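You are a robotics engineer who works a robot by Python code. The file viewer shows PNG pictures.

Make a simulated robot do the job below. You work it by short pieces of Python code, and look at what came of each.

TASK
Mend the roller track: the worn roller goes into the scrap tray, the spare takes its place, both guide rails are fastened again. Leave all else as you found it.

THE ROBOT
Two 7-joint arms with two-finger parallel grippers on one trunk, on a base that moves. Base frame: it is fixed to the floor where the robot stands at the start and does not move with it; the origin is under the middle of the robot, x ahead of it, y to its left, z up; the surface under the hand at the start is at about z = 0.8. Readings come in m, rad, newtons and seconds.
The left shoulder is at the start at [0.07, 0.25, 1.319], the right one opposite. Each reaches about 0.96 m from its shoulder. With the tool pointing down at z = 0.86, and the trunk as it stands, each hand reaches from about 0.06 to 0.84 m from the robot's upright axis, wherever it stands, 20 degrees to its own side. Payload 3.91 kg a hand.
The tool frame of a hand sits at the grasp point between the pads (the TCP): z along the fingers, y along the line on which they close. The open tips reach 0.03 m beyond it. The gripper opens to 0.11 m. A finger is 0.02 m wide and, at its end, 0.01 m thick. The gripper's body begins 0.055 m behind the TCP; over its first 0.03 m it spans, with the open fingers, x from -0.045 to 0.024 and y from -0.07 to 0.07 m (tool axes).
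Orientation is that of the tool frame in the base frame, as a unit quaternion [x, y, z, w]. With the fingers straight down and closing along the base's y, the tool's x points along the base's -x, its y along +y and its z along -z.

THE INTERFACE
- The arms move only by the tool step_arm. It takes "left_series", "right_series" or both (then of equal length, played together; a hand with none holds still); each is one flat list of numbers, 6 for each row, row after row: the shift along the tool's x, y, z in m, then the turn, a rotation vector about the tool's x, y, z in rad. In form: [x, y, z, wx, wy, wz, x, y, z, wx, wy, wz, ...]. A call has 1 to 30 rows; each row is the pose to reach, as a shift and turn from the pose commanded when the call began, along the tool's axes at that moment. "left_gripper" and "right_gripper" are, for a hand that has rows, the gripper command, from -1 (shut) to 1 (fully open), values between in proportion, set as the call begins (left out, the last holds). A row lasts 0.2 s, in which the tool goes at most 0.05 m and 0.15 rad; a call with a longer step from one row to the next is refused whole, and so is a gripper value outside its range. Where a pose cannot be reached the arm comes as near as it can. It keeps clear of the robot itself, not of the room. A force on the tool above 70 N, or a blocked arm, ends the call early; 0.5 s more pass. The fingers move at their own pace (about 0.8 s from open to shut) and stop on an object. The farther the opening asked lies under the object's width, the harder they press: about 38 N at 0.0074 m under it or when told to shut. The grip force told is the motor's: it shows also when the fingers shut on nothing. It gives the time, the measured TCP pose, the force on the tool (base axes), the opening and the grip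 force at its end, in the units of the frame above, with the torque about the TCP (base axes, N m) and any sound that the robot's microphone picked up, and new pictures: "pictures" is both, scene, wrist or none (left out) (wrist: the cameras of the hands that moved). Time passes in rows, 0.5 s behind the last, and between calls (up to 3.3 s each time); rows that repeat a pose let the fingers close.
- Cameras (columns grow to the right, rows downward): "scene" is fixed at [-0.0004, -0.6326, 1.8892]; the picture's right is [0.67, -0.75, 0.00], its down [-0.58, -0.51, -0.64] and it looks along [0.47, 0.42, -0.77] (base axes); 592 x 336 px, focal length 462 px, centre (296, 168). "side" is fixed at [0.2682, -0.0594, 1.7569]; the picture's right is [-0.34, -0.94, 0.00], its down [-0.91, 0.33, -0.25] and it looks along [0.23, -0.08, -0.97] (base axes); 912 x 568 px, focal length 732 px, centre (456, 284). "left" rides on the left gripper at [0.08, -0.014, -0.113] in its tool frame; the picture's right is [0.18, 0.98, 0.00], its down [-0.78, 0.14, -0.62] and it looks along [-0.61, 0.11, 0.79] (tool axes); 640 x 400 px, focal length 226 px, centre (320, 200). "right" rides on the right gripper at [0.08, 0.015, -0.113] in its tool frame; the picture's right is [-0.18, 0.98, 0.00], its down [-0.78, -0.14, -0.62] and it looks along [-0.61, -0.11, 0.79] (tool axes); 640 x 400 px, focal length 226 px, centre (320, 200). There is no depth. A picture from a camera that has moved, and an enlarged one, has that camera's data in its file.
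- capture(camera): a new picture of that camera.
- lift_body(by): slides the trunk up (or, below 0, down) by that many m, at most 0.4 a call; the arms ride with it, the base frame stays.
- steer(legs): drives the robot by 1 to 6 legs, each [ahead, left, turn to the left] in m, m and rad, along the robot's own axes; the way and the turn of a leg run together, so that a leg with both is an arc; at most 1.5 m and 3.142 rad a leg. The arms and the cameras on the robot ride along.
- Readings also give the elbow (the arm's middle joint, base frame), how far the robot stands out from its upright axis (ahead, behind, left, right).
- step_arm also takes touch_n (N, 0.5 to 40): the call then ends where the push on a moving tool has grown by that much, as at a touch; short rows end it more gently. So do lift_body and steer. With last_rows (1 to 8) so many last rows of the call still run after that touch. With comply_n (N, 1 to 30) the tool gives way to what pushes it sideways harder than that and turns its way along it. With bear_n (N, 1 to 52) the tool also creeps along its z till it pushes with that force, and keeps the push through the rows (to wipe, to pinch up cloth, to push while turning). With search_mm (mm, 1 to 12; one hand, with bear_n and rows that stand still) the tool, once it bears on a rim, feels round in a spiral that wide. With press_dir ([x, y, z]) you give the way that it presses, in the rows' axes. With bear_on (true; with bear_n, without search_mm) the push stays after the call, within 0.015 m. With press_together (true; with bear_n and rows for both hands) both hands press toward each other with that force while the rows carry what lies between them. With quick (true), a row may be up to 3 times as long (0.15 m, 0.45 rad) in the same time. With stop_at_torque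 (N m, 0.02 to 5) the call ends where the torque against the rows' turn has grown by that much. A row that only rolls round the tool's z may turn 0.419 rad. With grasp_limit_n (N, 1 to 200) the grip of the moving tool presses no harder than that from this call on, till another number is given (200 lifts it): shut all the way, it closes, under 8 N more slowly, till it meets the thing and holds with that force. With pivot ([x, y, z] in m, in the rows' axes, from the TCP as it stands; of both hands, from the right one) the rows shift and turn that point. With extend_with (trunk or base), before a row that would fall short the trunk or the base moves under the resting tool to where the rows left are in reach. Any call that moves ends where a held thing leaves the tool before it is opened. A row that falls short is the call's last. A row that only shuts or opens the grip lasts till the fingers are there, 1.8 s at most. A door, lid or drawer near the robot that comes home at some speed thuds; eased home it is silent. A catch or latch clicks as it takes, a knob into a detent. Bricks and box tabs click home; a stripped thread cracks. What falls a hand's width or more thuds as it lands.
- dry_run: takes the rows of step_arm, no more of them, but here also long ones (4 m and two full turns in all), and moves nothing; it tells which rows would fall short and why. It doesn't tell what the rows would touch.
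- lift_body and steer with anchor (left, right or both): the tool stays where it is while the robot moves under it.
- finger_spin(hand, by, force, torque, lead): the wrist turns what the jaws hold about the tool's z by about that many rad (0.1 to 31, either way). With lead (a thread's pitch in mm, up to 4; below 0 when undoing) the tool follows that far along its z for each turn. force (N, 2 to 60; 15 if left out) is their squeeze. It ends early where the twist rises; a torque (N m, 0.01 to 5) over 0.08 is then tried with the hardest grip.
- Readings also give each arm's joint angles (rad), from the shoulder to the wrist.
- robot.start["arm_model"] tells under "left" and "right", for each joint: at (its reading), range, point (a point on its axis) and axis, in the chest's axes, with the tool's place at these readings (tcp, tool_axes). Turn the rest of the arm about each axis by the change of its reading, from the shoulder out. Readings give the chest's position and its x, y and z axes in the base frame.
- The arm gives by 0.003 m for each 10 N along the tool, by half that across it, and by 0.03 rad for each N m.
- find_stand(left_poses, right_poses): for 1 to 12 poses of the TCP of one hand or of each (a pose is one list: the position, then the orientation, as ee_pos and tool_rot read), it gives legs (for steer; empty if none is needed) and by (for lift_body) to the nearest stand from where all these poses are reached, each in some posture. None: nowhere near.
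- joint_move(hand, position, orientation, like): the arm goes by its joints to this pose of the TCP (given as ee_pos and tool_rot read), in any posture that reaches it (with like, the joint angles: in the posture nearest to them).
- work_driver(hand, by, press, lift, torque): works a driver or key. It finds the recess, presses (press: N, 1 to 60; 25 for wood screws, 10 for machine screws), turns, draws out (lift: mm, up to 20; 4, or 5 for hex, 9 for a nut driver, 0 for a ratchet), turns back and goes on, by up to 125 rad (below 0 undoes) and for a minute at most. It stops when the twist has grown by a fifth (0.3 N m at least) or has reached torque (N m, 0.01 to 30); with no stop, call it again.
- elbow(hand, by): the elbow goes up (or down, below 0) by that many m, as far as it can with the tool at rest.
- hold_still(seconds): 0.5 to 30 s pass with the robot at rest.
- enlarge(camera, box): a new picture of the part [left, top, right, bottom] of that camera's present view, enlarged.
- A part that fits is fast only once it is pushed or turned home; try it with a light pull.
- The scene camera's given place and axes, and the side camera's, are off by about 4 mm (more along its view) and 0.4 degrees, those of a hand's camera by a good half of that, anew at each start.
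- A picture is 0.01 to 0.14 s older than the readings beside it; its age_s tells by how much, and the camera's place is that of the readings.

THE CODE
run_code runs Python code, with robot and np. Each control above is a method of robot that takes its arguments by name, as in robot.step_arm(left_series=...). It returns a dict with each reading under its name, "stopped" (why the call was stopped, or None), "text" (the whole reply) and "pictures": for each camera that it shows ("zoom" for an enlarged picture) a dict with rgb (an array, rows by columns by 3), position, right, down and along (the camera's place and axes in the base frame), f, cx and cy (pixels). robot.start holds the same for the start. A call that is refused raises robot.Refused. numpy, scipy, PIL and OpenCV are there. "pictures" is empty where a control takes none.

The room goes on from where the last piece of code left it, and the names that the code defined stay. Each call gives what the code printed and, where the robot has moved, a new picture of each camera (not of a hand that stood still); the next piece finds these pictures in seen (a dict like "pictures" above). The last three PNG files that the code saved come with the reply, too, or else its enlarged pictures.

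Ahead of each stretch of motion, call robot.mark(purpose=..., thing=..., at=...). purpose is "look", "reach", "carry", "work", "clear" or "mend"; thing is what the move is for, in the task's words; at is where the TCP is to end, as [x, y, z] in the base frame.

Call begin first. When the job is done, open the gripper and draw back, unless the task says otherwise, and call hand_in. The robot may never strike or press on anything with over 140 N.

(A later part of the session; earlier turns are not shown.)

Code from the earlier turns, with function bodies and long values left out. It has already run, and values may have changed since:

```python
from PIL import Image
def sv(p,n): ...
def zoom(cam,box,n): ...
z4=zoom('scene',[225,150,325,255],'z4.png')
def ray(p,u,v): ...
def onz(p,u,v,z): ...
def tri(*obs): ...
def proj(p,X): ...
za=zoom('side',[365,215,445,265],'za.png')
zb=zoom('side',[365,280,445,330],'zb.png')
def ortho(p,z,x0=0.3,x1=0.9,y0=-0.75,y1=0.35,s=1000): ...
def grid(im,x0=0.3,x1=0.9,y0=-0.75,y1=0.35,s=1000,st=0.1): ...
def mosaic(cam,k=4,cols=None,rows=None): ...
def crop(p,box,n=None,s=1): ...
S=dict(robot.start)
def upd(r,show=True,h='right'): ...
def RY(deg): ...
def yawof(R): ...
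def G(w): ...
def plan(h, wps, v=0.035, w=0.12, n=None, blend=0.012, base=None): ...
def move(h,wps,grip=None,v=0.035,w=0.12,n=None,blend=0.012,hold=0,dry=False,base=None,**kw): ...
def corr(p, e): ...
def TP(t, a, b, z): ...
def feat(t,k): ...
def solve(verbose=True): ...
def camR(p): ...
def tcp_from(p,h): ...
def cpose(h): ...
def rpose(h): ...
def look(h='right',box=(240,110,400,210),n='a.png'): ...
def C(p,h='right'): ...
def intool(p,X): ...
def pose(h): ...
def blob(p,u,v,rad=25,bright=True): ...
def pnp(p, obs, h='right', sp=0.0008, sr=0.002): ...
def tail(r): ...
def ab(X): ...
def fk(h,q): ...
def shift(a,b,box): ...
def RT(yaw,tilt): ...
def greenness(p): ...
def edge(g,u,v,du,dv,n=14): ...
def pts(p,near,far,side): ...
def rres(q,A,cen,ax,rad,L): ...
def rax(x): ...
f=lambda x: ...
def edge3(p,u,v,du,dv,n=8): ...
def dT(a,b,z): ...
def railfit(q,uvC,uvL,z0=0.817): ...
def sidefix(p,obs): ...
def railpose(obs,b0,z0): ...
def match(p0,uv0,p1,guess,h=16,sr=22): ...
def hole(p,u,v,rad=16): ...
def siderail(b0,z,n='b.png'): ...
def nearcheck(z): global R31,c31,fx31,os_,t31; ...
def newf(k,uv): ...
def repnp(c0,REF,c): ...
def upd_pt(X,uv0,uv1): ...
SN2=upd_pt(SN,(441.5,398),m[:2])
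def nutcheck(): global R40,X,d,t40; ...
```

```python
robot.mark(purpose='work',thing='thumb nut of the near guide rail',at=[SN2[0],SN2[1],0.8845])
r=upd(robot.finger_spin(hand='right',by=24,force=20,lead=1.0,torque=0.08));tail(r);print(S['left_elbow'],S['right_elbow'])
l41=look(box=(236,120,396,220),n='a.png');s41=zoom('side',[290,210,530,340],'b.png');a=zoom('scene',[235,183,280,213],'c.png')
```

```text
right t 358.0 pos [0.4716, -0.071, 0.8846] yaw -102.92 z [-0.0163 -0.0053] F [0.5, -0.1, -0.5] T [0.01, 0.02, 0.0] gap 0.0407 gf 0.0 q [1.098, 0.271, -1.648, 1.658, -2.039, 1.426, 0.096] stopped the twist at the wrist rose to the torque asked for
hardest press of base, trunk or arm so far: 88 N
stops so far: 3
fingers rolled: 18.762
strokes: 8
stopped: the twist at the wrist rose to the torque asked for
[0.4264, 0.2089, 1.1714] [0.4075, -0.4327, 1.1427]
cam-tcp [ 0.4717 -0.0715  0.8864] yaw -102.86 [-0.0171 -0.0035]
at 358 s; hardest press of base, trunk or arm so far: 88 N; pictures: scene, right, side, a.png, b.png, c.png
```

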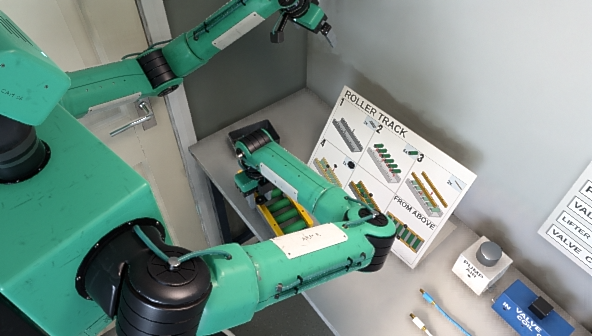

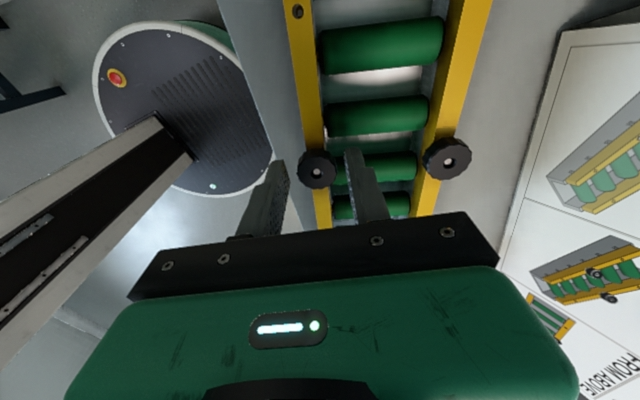

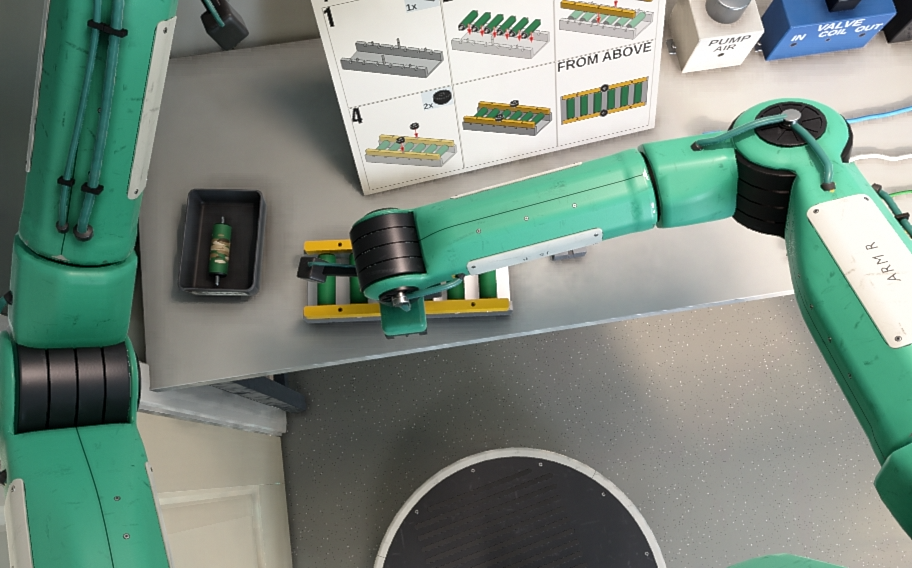

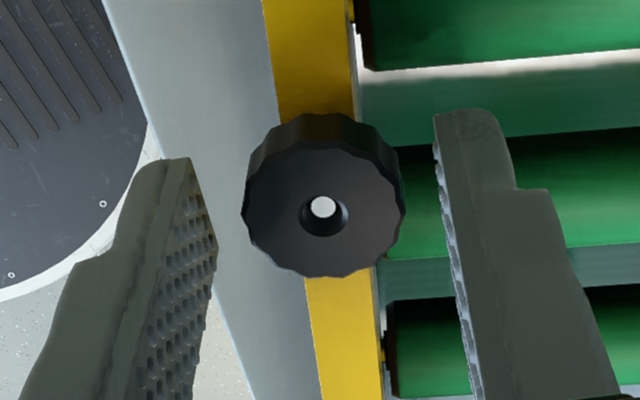

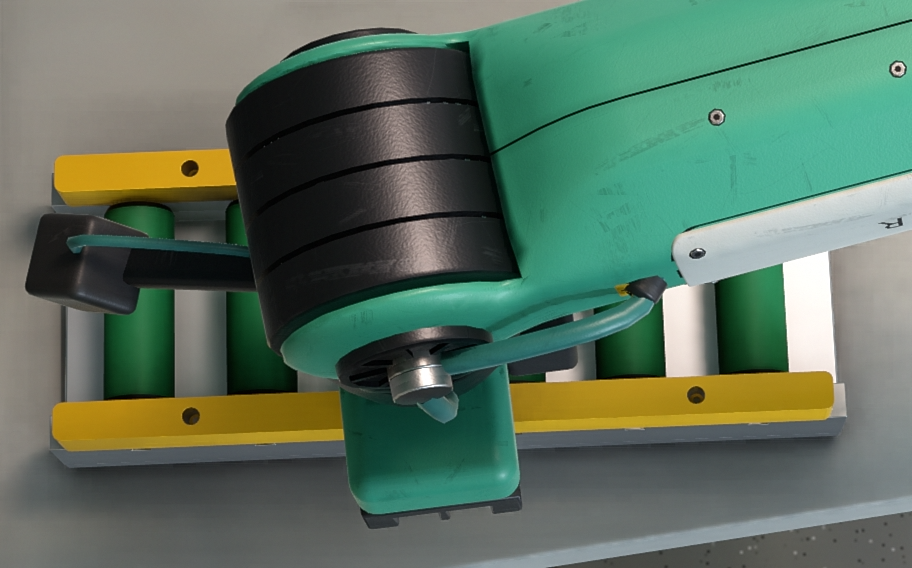

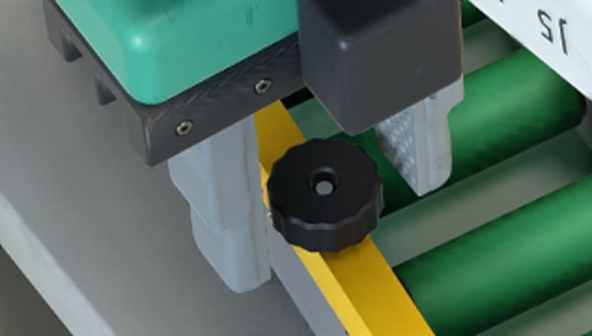

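```python
r=upd(robot.step_arm(right_series=[0]*6,right_gripper=-1,grasp_limit_n=200))
rows=[]
for i in range(1,26): rows+=[0,0,0,0,0,0.035*i]
r=upd(robot.step_arm(right_series=rows,bear_n=12,stop_at_torque=0.25));tail(r)
l42=look(box=(236,120,396,220),n='a.png');s42=zoom('side',[290,210,530,340],'b.png');a=zoom('scene',[235,183,280,213],'c.png')
```

```text
right t 358.6 pos [0.4736, -0.0718, 0.8846] yaw -102.92 z [-0.0163 -0.0053] F [1.1, -0.6, -0.6] T [-0.04, -0.01, 0.02] gap 0.0267 gf 37.8 q [1.098, 0.271, -1.648, 1.658, -2.039, 1.426, 0.094] stopped None
right t 364.0 pos [0.4734, -0.0717, 0.8845] yaw -123.13 z [-0.015  -0.0059] F [-2.5, -1.6, -0.3] T [0.0, -0.06, -0.16] gap 0.0267 gf 38.2 q [1.056, 0.272, -1.597, 1.658, -2.072, 1.463, 0.429] stopped stopped in row 11 (right hand): the torque grew by the amount asked; the commanded pose is now the measured one
hardest press of base, trunk or arm so far: 88 N
stops so far: 3
stopped in row 11 (right hand): the torque grew by the amount asked; the commanded pose is now the measured one
cam-tcp [ 0.4723 -0.0714  0.8862] yaw -123.16 [-0.0164 -0.0028]
at 364 s; hardest press of base, trunk or arm so far: 88 N; pictures: scene, right, side, a.png, b.png, c.png
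```

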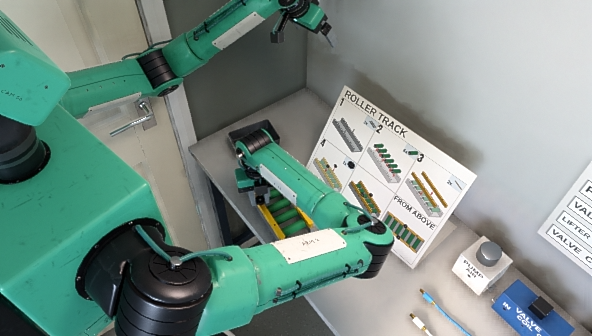

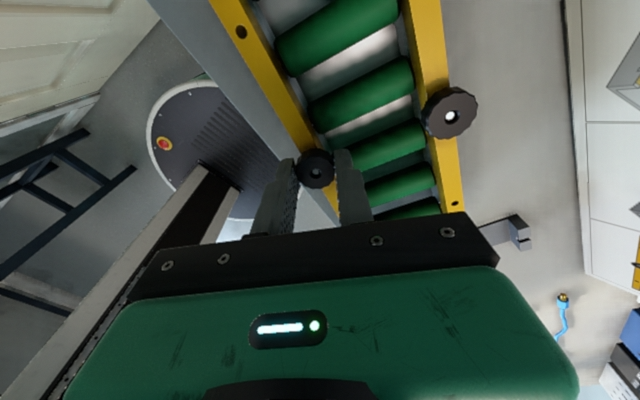

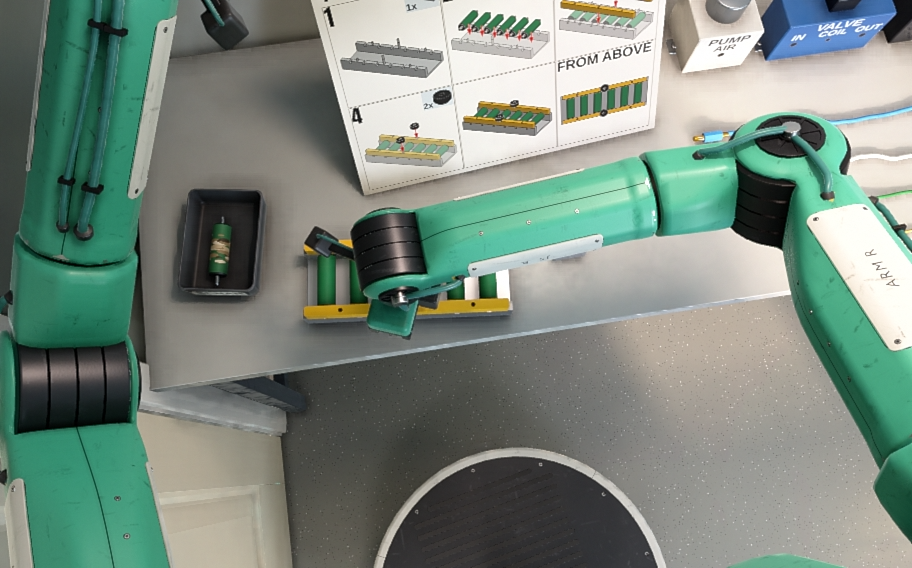

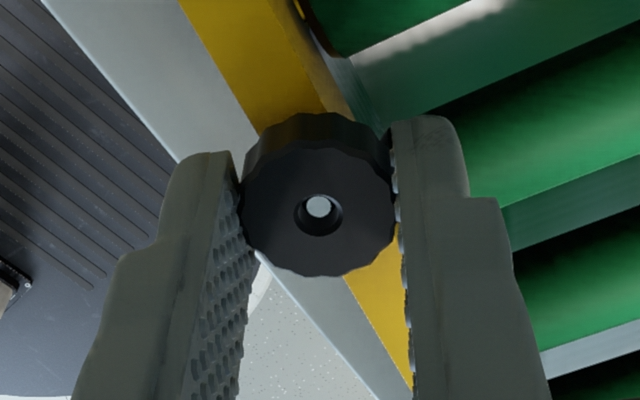

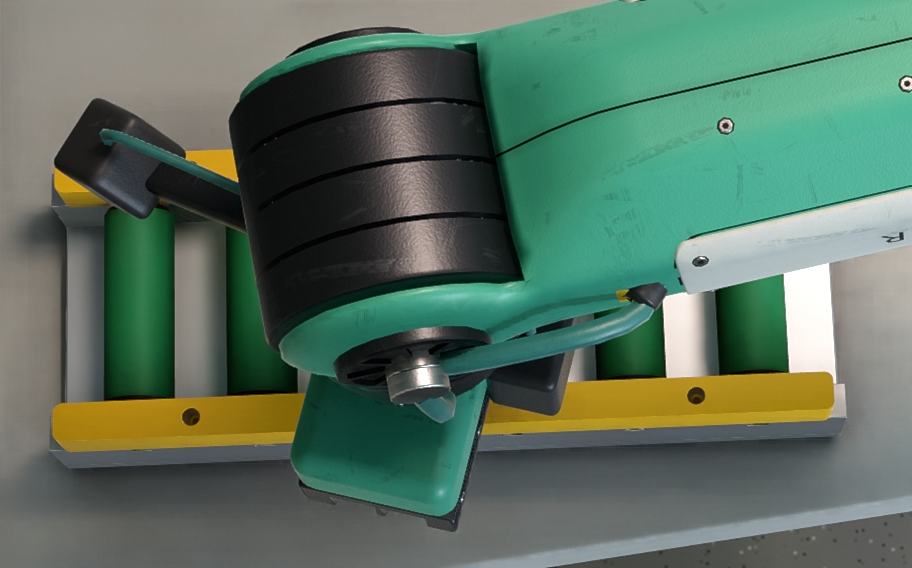

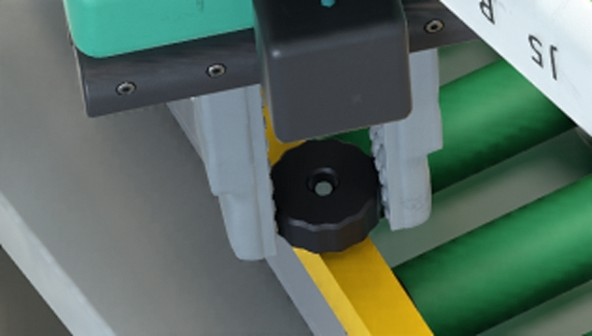

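```python
p,R=pose('right')
robot.mark(purpose='clear',thing='roller track',at=[0.46,-0.33,1.02])
r=upd(robot.step_arm(right_series=[0]*6,right_gripper=G(0.045)))
r=move('right',[(p+[0,0,0.06],None),([0.46,-0.33,1.02],-90)],grip=0.11,v=0.03,blend=.01);tail(r)
f1=zoom('side',[160,175,600,345],'a.png')
n1=zoom('side',[365,215,445,265],'x.png');n2=zoom('side',[365,280,445,330],'x.png');f2=zoom('scene',[225,150,325,255],'x.png')
sv(f1,'a.png')
Image.fromarray(np.concatenate([np.concatenate([za['rgb'][100:470,200:700],n1['rgb'][100:470,200:700]],1),np.concatenate([zb['rgb'][100:500,200:700],n2['rgb'][100:500,200:700]],1)],0)).save('b.png')
Image.fromarray(np.concatenate([z4['rgb'],f2['rgb']],1)).save('c.png')
```

```text
right t 364.6 pos [0.4733, -0.0725, 0.8842] yaw -122.52 z [-0.0167 -0.0069] F [0.6, -0.3, 0.1] T [0.02, 0.0, 0.0] gap 0.0448 gf 0.1 q [1.058, 0.272, -1.599, 1.655, -2.07, 1.461, 0.419] stopped None
right t 368.5 pos [0.4583, -0.3295, 1.0189] yaw -90.65 z [0.0057 0.0028] F [-0.9, 0.5, -0.4] T [0.02, 0.03, 0.0] gap 0.1101 gf 0.0 q [1.237, 0.97, -1.503, 2.136, -1.848, 1.491, -0.391] stopped None
hardest press of base, trunk or arm so far: 88 N
stops so far: 3
at 369 s; hardest press of base, trunk or arm so far: 88 N; pictures: scene, right, side, a.png, b.png, c.png
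```

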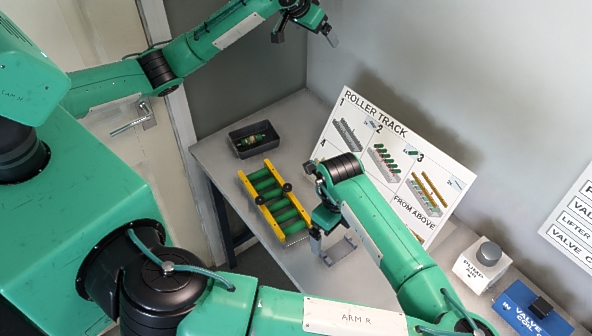

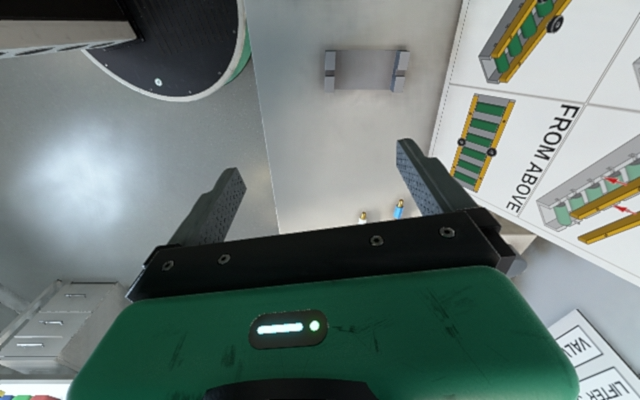

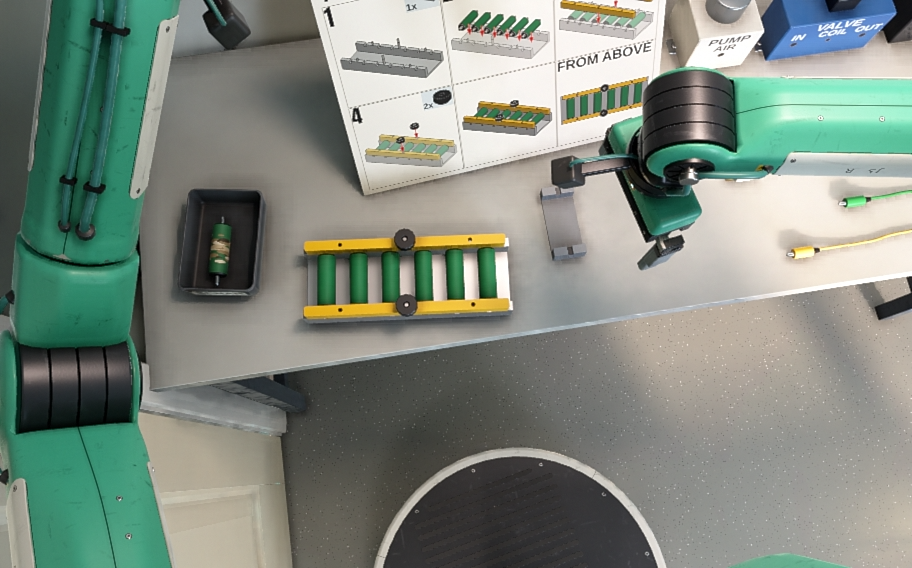

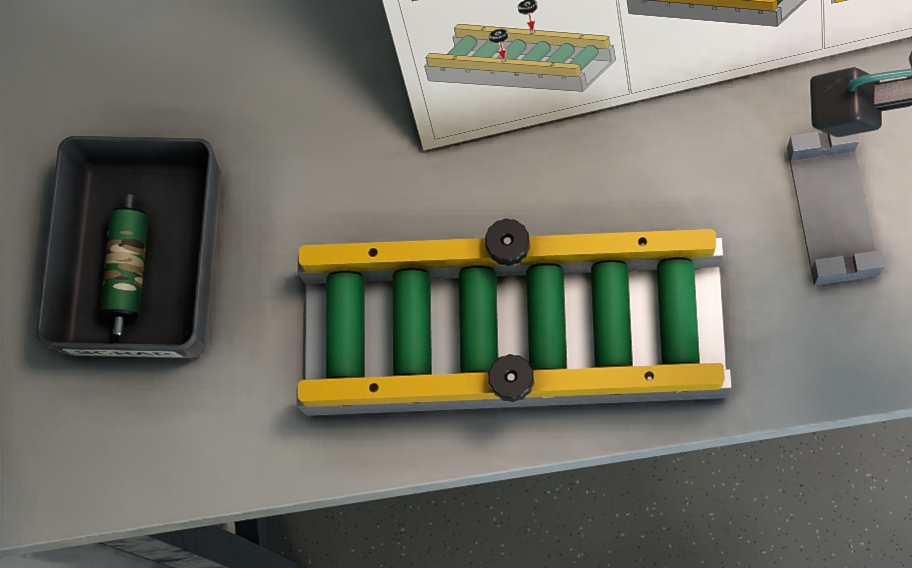

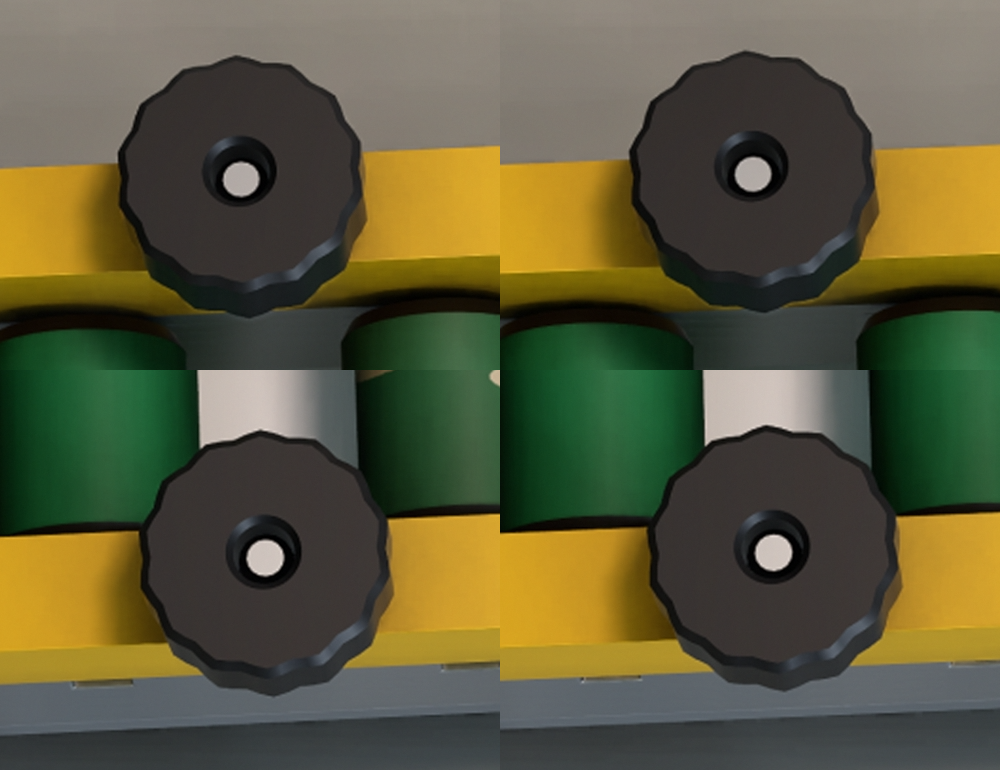

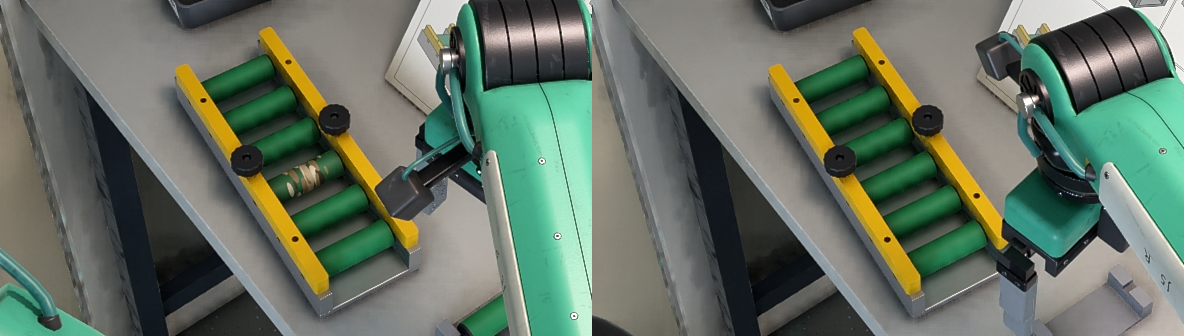

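Request:
hand_in()

```text
Handed in.
```

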